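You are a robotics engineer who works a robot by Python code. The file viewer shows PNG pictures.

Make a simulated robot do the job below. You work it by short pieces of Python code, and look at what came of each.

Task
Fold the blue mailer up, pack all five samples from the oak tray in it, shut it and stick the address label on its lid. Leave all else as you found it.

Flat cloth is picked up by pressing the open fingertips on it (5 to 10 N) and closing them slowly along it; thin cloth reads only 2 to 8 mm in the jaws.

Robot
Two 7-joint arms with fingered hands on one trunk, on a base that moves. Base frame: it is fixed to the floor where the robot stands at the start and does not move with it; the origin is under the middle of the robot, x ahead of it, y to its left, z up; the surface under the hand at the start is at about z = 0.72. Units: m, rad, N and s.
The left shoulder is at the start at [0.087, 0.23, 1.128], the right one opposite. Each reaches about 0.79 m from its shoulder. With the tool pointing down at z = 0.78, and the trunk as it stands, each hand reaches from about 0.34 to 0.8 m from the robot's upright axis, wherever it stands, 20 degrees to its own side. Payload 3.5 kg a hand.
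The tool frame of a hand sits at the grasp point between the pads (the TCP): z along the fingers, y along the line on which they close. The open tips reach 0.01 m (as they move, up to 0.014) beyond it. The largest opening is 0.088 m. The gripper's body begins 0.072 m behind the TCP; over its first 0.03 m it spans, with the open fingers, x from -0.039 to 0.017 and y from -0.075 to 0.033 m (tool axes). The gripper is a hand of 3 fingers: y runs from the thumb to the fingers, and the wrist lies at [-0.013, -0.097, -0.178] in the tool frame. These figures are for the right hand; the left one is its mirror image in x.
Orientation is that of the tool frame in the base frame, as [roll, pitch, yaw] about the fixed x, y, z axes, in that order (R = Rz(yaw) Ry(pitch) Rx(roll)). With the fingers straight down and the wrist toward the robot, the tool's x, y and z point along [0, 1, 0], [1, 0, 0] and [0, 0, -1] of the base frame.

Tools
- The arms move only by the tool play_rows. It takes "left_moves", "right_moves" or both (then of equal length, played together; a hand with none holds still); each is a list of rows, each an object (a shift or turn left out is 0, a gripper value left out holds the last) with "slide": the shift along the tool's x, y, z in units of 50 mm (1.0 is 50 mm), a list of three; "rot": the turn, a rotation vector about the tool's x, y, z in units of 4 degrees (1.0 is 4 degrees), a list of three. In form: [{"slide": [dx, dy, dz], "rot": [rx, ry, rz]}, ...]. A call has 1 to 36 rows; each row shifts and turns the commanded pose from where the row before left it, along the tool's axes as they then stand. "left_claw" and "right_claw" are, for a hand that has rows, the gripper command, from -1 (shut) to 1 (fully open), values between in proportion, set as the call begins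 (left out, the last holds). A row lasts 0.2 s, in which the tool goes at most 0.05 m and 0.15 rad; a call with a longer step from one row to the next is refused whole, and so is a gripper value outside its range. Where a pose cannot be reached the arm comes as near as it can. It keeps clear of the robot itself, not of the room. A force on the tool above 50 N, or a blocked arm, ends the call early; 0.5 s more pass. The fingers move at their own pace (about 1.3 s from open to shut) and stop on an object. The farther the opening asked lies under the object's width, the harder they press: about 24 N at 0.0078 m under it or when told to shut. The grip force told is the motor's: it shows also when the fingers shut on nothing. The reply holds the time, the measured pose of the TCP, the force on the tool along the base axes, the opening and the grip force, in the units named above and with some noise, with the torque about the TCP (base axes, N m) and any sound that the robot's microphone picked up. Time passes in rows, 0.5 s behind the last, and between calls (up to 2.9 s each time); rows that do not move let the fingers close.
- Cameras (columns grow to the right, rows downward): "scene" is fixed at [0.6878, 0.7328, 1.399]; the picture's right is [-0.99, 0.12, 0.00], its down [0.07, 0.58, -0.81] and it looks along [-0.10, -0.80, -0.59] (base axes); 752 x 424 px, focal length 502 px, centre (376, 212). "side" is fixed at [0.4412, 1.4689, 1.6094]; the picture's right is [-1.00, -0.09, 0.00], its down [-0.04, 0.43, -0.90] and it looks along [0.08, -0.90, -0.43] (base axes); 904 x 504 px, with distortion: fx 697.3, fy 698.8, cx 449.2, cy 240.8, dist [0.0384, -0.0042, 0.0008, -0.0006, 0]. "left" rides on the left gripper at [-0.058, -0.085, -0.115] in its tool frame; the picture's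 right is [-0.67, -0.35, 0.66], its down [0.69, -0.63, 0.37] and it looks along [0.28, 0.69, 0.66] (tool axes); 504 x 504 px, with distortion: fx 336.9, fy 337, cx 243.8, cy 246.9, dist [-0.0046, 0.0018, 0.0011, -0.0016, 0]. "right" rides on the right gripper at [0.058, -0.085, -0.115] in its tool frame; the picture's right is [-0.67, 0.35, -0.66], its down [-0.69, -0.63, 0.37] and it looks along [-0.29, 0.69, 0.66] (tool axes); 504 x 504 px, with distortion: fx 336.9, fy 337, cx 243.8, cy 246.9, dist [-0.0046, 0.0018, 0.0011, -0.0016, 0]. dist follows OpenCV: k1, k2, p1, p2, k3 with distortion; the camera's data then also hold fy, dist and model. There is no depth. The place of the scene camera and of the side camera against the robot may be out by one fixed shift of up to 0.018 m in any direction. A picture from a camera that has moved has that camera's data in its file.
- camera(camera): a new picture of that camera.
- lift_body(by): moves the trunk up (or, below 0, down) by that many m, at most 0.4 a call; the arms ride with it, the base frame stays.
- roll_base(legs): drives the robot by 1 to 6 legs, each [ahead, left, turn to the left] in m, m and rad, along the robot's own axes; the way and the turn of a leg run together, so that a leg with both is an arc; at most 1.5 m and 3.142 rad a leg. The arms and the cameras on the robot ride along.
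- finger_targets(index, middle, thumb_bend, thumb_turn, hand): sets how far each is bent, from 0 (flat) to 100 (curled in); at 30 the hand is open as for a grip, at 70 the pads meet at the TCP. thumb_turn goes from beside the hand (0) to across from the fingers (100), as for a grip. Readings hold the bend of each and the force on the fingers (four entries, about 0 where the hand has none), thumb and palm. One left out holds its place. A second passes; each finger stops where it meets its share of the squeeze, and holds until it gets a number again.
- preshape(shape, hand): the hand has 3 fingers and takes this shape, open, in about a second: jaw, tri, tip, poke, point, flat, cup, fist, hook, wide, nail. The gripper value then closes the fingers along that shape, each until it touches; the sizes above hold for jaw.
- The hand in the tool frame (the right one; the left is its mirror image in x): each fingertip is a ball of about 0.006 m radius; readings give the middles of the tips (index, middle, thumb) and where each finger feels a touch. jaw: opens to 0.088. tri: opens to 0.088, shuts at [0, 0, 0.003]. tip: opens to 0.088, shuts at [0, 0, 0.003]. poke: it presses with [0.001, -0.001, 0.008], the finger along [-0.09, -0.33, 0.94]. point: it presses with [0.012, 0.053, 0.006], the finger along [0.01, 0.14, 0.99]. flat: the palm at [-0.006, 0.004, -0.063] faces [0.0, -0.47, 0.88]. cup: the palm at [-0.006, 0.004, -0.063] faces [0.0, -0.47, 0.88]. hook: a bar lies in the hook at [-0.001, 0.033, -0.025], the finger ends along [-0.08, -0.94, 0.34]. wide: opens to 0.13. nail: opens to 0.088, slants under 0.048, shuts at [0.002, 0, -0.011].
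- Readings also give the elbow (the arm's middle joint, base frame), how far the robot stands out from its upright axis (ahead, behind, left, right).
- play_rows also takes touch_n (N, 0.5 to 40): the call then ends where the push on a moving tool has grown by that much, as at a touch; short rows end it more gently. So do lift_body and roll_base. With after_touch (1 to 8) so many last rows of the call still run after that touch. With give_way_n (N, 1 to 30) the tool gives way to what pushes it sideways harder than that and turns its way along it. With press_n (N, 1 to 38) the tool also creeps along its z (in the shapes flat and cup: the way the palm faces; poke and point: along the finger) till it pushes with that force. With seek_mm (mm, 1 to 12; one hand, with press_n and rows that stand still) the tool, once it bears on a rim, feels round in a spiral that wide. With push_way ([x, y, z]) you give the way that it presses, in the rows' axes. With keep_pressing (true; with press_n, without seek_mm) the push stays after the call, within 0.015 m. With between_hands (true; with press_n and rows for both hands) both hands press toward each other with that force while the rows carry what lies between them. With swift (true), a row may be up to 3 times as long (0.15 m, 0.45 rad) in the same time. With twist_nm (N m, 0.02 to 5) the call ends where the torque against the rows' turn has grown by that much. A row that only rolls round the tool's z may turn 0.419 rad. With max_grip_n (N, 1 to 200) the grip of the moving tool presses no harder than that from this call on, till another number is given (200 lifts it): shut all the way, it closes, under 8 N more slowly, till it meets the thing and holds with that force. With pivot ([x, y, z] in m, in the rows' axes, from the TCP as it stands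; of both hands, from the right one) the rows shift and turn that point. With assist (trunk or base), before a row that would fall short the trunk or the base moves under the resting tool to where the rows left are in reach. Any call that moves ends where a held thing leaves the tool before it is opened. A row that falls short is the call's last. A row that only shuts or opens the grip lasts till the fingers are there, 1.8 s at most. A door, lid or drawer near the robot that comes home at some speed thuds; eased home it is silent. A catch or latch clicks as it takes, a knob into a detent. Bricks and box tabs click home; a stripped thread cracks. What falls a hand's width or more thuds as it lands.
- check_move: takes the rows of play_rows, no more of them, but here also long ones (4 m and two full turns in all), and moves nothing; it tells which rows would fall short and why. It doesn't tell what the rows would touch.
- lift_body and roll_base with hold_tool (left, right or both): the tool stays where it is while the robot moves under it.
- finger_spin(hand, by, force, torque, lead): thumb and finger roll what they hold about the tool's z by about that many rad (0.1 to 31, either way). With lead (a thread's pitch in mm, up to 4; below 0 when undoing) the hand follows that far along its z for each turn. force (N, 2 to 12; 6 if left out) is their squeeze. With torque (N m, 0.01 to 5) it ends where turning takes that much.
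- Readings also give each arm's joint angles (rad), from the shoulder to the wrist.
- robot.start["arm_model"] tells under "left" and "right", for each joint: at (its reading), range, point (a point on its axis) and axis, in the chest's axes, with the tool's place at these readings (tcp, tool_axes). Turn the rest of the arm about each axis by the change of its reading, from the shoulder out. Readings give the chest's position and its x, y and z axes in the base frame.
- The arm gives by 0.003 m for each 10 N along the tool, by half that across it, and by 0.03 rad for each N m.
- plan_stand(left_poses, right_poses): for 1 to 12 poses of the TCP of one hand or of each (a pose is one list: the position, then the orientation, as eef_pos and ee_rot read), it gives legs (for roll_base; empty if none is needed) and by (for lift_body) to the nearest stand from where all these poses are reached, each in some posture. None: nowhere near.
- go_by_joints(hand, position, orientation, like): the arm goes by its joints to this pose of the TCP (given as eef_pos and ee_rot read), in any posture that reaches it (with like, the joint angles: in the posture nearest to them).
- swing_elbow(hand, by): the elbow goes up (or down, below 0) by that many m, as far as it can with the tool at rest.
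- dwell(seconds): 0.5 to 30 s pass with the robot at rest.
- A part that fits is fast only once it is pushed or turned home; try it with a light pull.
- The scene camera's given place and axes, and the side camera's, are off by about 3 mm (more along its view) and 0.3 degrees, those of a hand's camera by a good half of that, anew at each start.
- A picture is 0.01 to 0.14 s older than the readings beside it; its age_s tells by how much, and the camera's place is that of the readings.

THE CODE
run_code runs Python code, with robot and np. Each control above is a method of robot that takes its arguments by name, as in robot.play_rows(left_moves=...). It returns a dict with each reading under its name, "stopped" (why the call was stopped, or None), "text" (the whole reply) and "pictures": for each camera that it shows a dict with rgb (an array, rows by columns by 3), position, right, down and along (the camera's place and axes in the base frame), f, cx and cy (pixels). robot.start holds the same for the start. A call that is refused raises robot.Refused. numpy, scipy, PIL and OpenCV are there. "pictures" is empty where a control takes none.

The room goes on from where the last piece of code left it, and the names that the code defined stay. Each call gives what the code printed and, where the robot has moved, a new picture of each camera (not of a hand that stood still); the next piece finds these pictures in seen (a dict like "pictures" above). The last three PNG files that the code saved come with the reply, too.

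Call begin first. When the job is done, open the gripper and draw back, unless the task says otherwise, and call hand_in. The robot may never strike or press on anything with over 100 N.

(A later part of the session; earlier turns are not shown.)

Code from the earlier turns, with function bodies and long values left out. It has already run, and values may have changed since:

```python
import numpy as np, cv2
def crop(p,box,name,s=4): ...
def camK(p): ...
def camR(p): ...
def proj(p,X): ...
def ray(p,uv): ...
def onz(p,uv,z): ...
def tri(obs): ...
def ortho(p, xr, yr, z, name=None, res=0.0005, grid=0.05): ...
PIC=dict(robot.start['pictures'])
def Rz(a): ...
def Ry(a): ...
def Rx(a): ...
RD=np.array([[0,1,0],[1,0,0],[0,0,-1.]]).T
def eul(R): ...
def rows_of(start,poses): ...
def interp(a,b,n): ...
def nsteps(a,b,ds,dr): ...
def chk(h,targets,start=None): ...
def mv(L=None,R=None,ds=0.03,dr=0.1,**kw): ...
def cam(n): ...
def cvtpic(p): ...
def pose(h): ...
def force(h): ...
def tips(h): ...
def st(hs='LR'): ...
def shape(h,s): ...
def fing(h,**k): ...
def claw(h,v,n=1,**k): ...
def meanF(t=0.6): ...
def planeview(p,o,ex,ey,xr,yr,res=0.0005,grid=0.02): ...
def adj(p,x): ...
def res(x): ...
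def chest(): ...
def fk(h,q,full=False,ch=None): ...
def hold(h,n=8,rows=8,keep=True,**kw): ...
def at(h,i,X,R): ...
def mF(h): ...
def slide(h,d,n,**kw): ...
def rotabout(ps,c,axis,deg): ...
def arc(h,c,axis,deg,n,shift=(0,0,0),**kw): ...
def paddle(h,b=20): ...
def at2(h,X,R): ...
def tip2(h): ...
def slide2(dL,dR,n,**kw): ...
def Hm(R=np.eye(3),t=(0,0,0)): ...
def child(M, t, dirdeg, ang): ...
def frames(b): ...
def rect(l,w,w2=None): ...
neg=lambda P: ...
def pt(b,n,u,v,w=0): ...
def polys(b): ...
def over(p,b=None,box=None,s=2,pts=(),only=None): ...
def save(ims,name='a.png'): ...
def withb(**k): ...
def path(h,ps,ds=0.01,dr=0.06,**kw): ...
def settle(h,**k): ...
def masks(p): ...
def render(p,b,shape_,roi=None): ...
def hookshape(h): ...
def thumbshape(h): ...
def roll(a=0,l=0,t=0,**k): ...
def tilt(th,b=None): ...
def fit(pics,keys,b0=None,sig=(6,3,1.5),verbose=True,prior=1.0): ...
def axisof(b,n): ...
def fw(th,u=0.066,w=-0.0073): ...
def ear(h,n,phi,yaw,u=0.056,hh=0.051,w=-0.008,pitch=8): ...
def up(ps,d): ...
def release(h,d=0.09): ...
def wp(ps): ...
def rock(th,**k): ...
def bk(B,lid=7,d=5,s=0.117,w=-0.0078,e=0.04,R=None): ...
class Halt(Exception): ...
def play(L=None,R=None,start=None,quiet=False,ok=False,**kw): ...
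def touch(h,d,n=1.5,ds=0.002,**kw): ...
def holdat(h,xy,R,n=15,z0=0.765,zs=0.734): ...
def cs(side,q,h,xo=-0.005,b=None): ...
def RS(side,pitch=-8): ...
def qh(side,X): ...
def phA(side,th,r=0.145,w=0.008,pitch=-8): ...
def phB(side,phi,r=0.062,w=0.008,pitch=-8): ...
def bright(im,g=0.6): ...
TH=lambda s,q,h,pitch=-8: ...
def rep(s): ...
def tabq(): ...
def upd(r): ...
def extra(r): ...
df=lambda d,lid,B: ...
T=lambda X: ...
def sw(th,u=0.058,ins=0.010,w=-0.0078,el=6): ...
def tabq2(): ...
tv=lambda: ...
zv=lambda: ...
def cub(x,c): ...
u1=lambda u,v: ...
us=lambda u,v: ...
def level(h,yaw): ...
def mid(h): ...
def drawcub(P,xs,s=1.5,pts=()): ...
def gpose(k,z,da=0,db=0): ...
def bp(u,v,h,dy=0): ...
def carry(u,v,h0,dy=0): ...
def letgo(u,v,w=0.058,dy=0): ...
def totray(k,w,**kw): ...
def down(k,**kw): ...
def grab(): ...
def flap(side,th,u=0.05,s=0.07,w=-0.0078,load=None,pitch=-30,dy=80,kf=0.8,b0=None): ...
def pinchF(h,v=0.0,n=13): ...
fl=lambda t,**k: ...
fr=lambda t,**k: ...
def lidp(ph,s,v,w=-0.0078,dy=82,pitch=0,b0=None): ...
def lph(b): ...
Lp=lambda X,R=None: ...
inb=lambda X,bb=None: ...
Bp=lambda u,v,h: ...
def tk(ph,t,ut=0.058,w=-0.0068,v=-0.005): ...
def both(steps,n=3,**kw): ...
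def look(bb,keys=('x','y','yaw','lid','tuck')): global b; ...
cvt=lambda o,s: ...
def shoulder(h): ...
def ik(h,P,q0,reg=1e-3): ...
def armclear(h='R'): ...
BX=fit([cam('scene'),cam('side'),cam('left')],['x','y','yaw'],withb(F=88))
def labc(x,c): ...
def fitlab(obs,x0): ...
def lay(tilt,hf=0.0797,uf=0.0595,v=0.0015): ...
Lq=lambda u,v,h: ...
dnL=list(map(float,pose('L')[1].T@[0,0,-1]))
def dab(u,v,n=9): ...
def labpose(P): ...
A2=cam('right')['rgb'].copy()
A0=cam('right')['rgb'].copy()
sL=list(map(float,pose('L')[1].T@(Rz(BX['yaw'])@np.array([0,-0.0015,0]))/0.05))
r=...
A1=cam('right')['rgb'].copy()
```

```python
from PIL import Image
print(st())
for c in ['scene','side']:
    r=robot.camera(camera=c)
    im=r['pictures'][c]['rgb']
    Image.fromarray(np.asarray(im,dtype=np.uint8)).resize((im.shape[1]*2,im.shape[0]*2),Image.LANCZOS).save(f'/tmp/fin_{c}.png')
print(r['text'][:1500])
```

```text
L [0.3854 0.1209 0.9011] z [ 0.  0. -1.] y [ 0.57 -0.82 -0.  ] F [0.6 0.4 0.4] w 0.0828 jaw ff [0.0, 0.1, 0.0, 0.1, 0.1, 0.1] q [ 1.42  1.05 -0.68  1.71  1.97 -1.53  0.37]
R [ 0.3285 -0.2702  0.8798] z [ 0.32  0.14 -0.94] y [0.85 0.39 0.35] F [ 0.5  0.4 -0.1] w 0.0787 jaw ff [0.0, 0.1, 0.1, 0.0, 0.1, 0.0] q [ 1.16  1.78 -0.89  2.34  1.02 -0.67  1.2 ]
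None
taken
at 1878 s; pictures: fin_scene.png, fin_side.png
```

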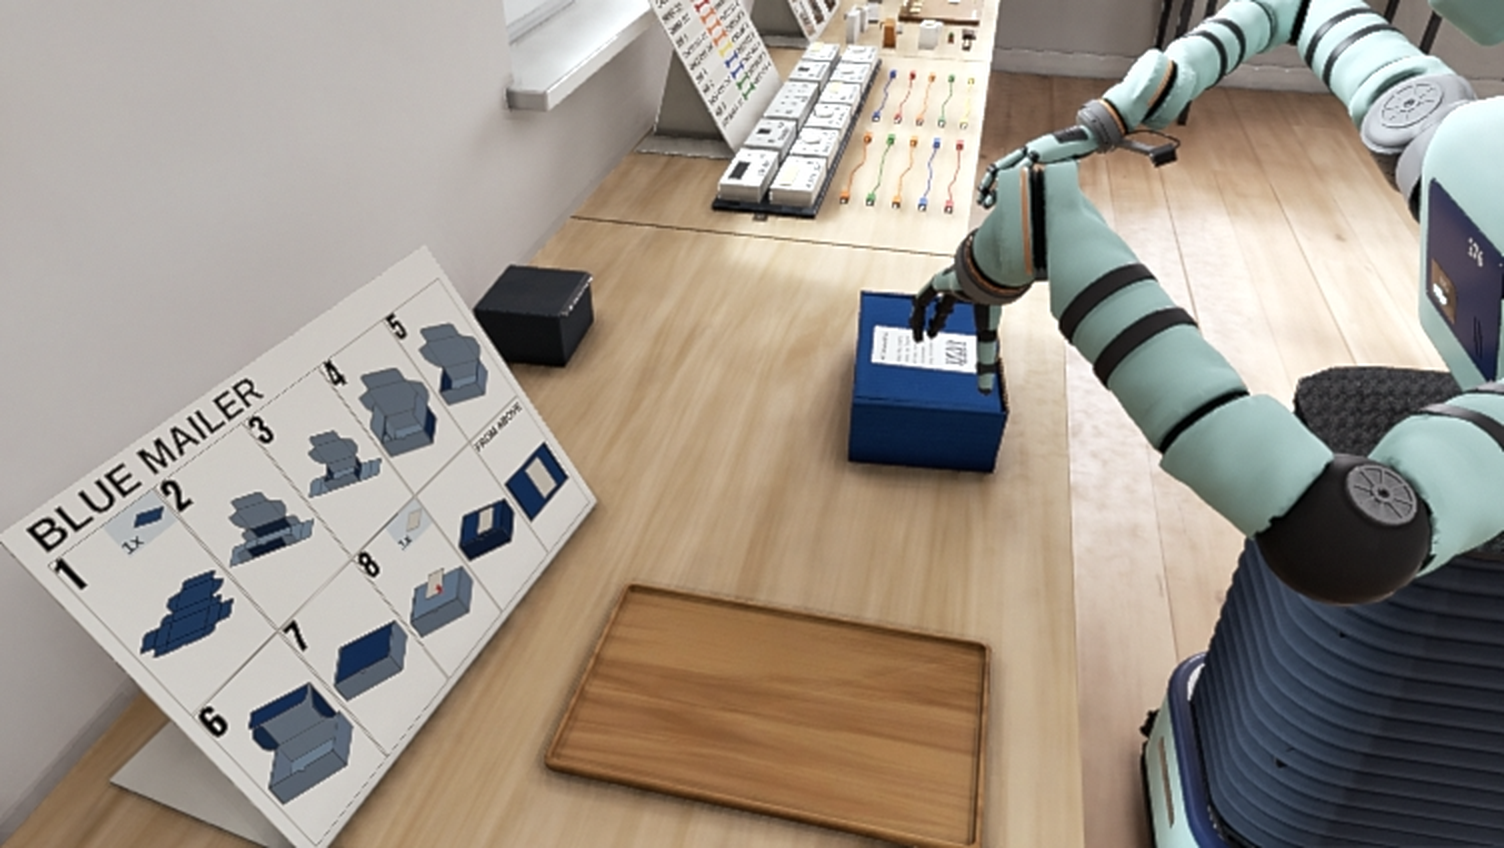

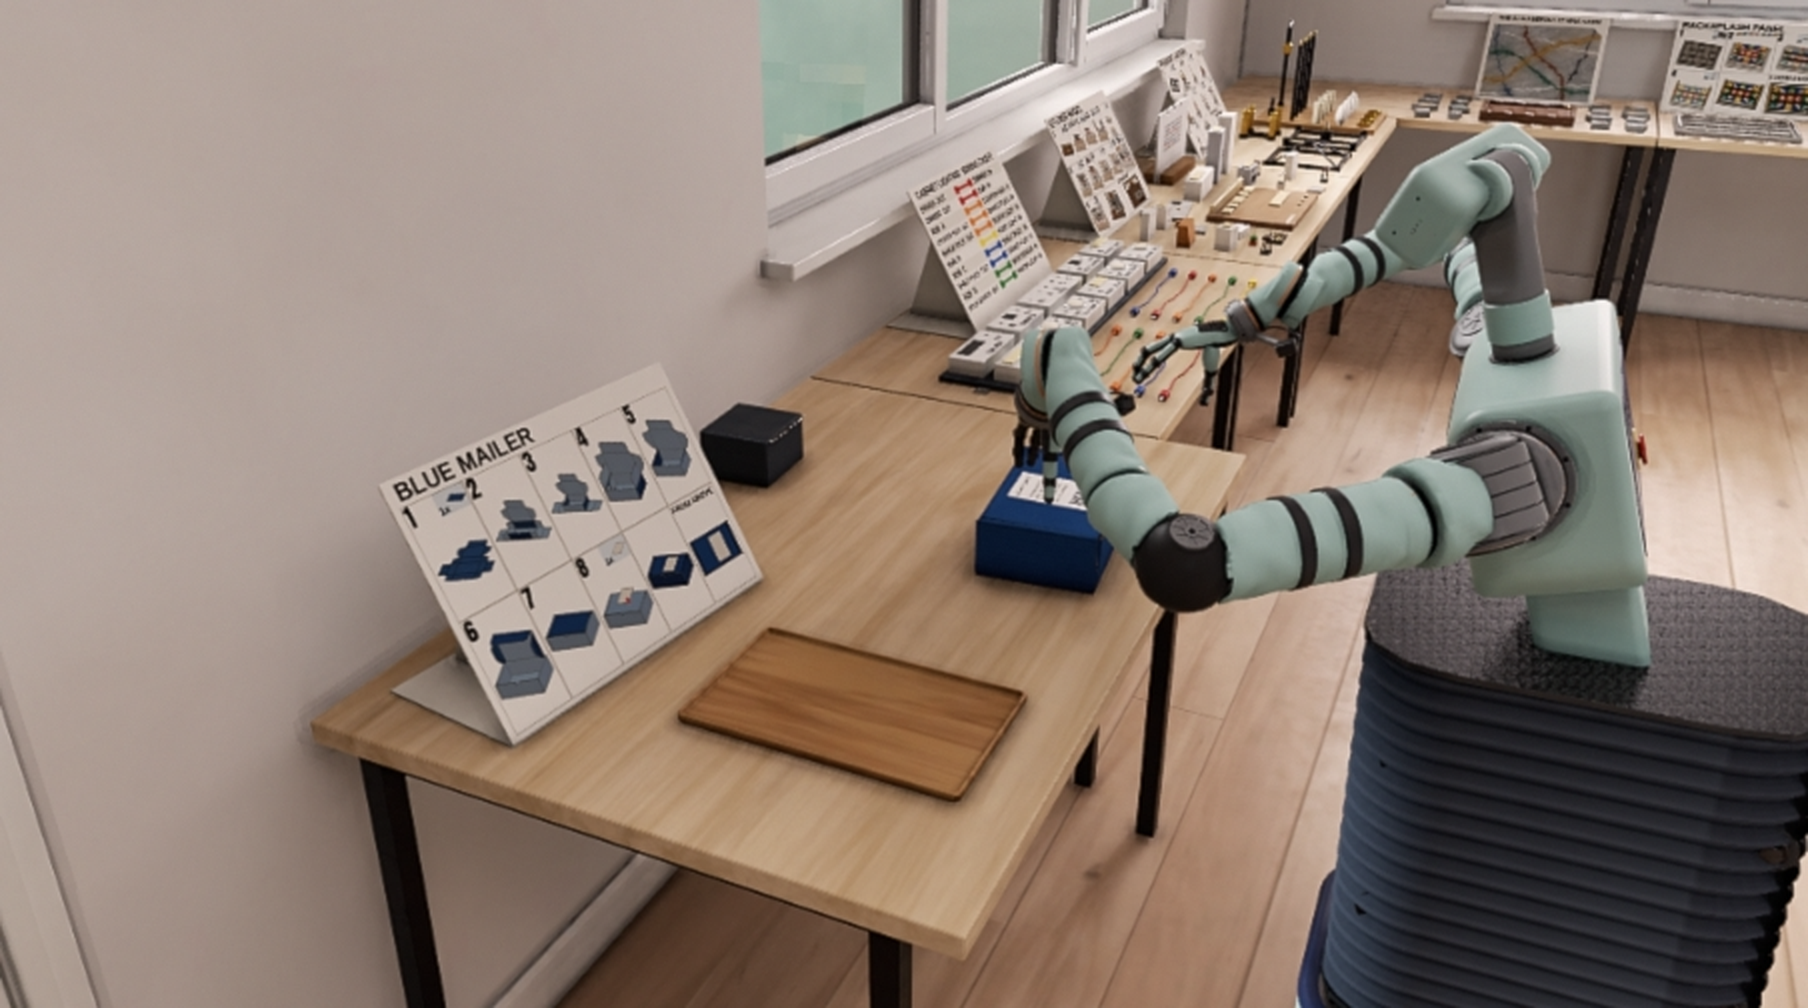

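```python
claw('L',1,4,max_grip_n=200); claw('R',1,4,max_grip_n=200)
r=robot.lift_body(by=0.07); print(r['stopped'])
r=robot.roll_base(legs=[[-0.15,0,0]]); print(r['stopped'])
r=robot.dwell(seconds=5); print(r['text'][:1200])
st()
im=robot.camera(camera='scene')['pictures']['scene']['rgb']
Image.fromarray(np.asarray(im,dtype=np.uint8)[120:260,390:540]).resize((1050,980),Image.LANCZOS).save('/tmp/fin_zoom.png')
```

```text
None
None
t: 1890.3
left_eef_pos: [0.2622, 0.033, 0.9705]
left_ee_rot: [3.141, 0.002, 0.266]
left_ft_force: [-0.4, 0.1, 0.3]
left_mean force: [0.07, -0.09, 0.03]
left_wrist_torque: [-0.01, -0.04, -0.05]
left_grip_width: 0.0828
left_gripper_force: 0.1
left_shape: jaw
left_bend: [30.0, 30.0, 34.0, 98.0]
left_finger forces: [0.0, 0.0, 0.1, 0.0, 0.1, 0.0]
left_fingertips: [[-0.0048, 0.0494, 0.0011], [0.0088, 0.05, 0.004], [-0.0001, -0.0501, 0.0013]]
left_joint angles: [1.384, 0.99, -0.794, 1.552, 1.979, -1.445, 0.239]
left_elbow: [0.1006, 0.3673, 1.0701]
right_eef_pos: [0.0778, -0.3171, 0.9497]
right_ee_rot: [2.79, 0.003, 1.666]
right_ft_force: [-0.8, -0.1, 0.1]
right_mean force: [0.06, -0.11, 0.01]
right_wrist_torque: [-0.01, 0.0, -0.01]
right_grip_width: 0.0787
right_gripper_force: 0.0
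right_shape: jaw
right_bend: [31.0, 30.0, 36.0, 97.0]
right_finger forces: [0.1, 0.0, 0.1, 0.0, 0.0, 0.0]
right_fingertips: [[0.0051, 0.0495, 0.002], [-0.0103, 0.05, 0.0035], [-0.0001, -0.05, 0.0007]]
right_joint angles: [0.897, 1.557, -0.686, 2.201, 1.127, -0.785, 1.014]
right_elbow: [-0.3307, -0.4717, 1.1017]
trunk travel left (down, up): [-0.173, 0.281]
robot x, y, heading: [-0.3489, 0.0859, -0.322]
stands ou
L [0.3854 0.1209 0.9011] z [ 0.  0. -1.] y [ 0.57 -0.82 -0.  ] F [-0.   0.1 -0.4] w 0.0828 jaw ff [0.0, 0.1, 0.0, 0.1, 0.0, 0.1] q [ 1.42  1.05 -0.68  1.71  1.97 -1.53  0.37]
R [ 0.3285 -0.2702  0.8798] z [ 0.32  0.14 -0.94] y [0.85 0.39 0.35] F [ 0.7  0.5 -0.5] w 0.0787 jaw ff [0.1, 0.0, 0.0, 0.1, 0.0, 0.1] q [ 1.16  1.78 -0.89  2.34  1.02 -0.67  1.2 ]
at 1890 s; pictures: scene, right, left, side, fin_zoom.png
```

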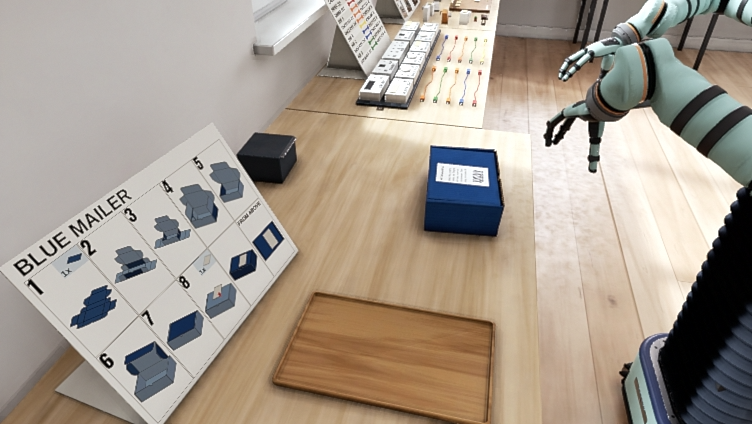

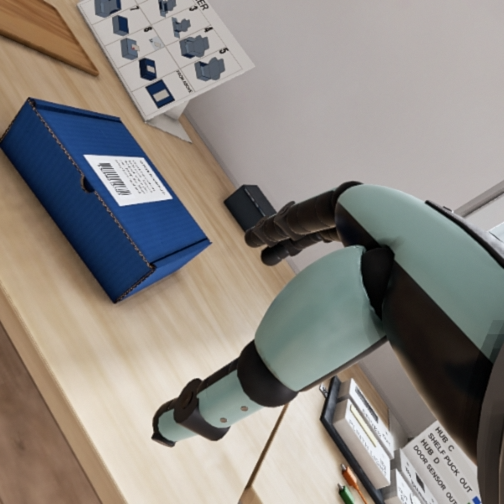

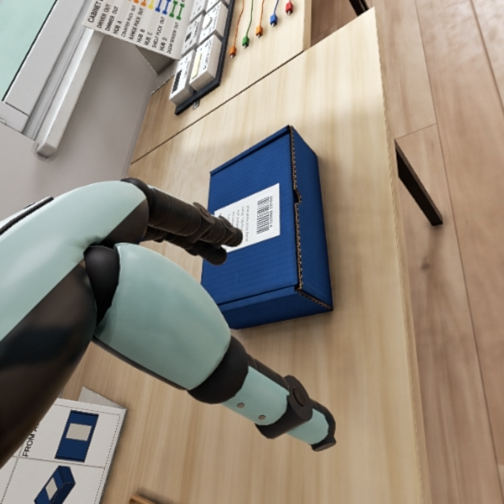

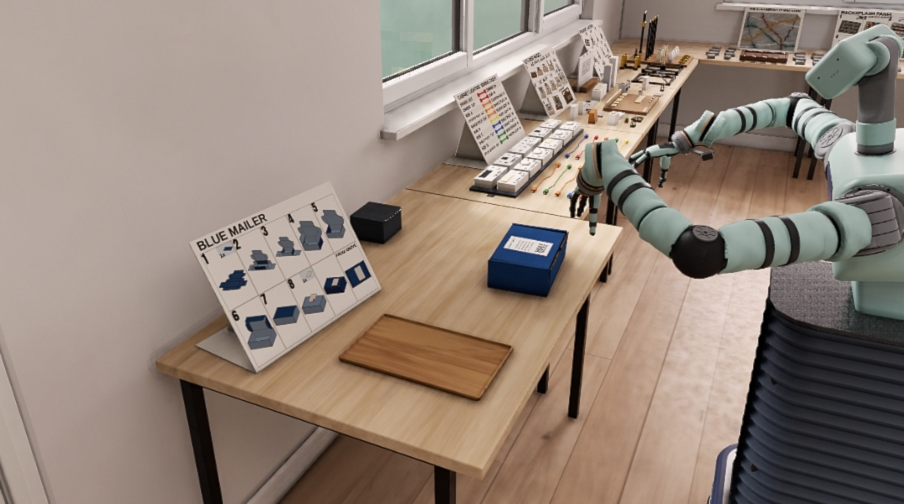

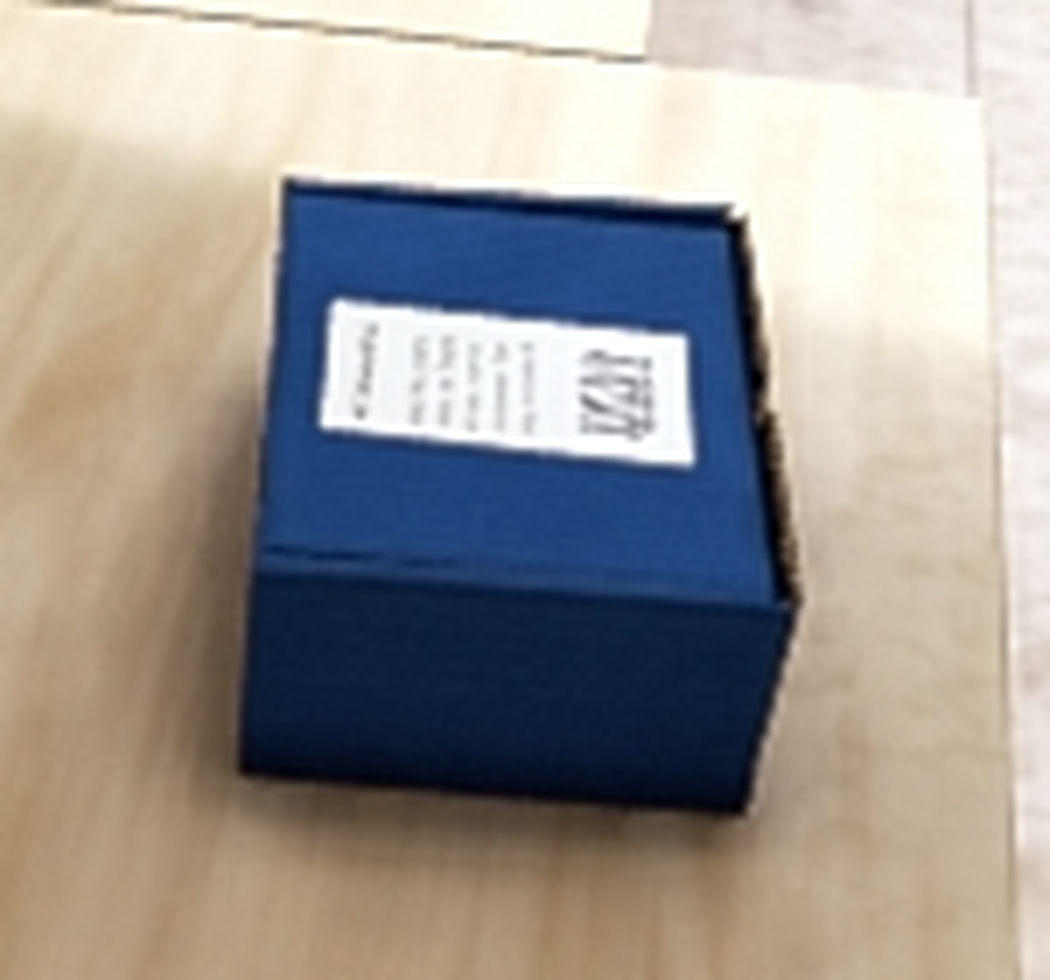

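Request:
hand_in()

```text
Handed in.
```

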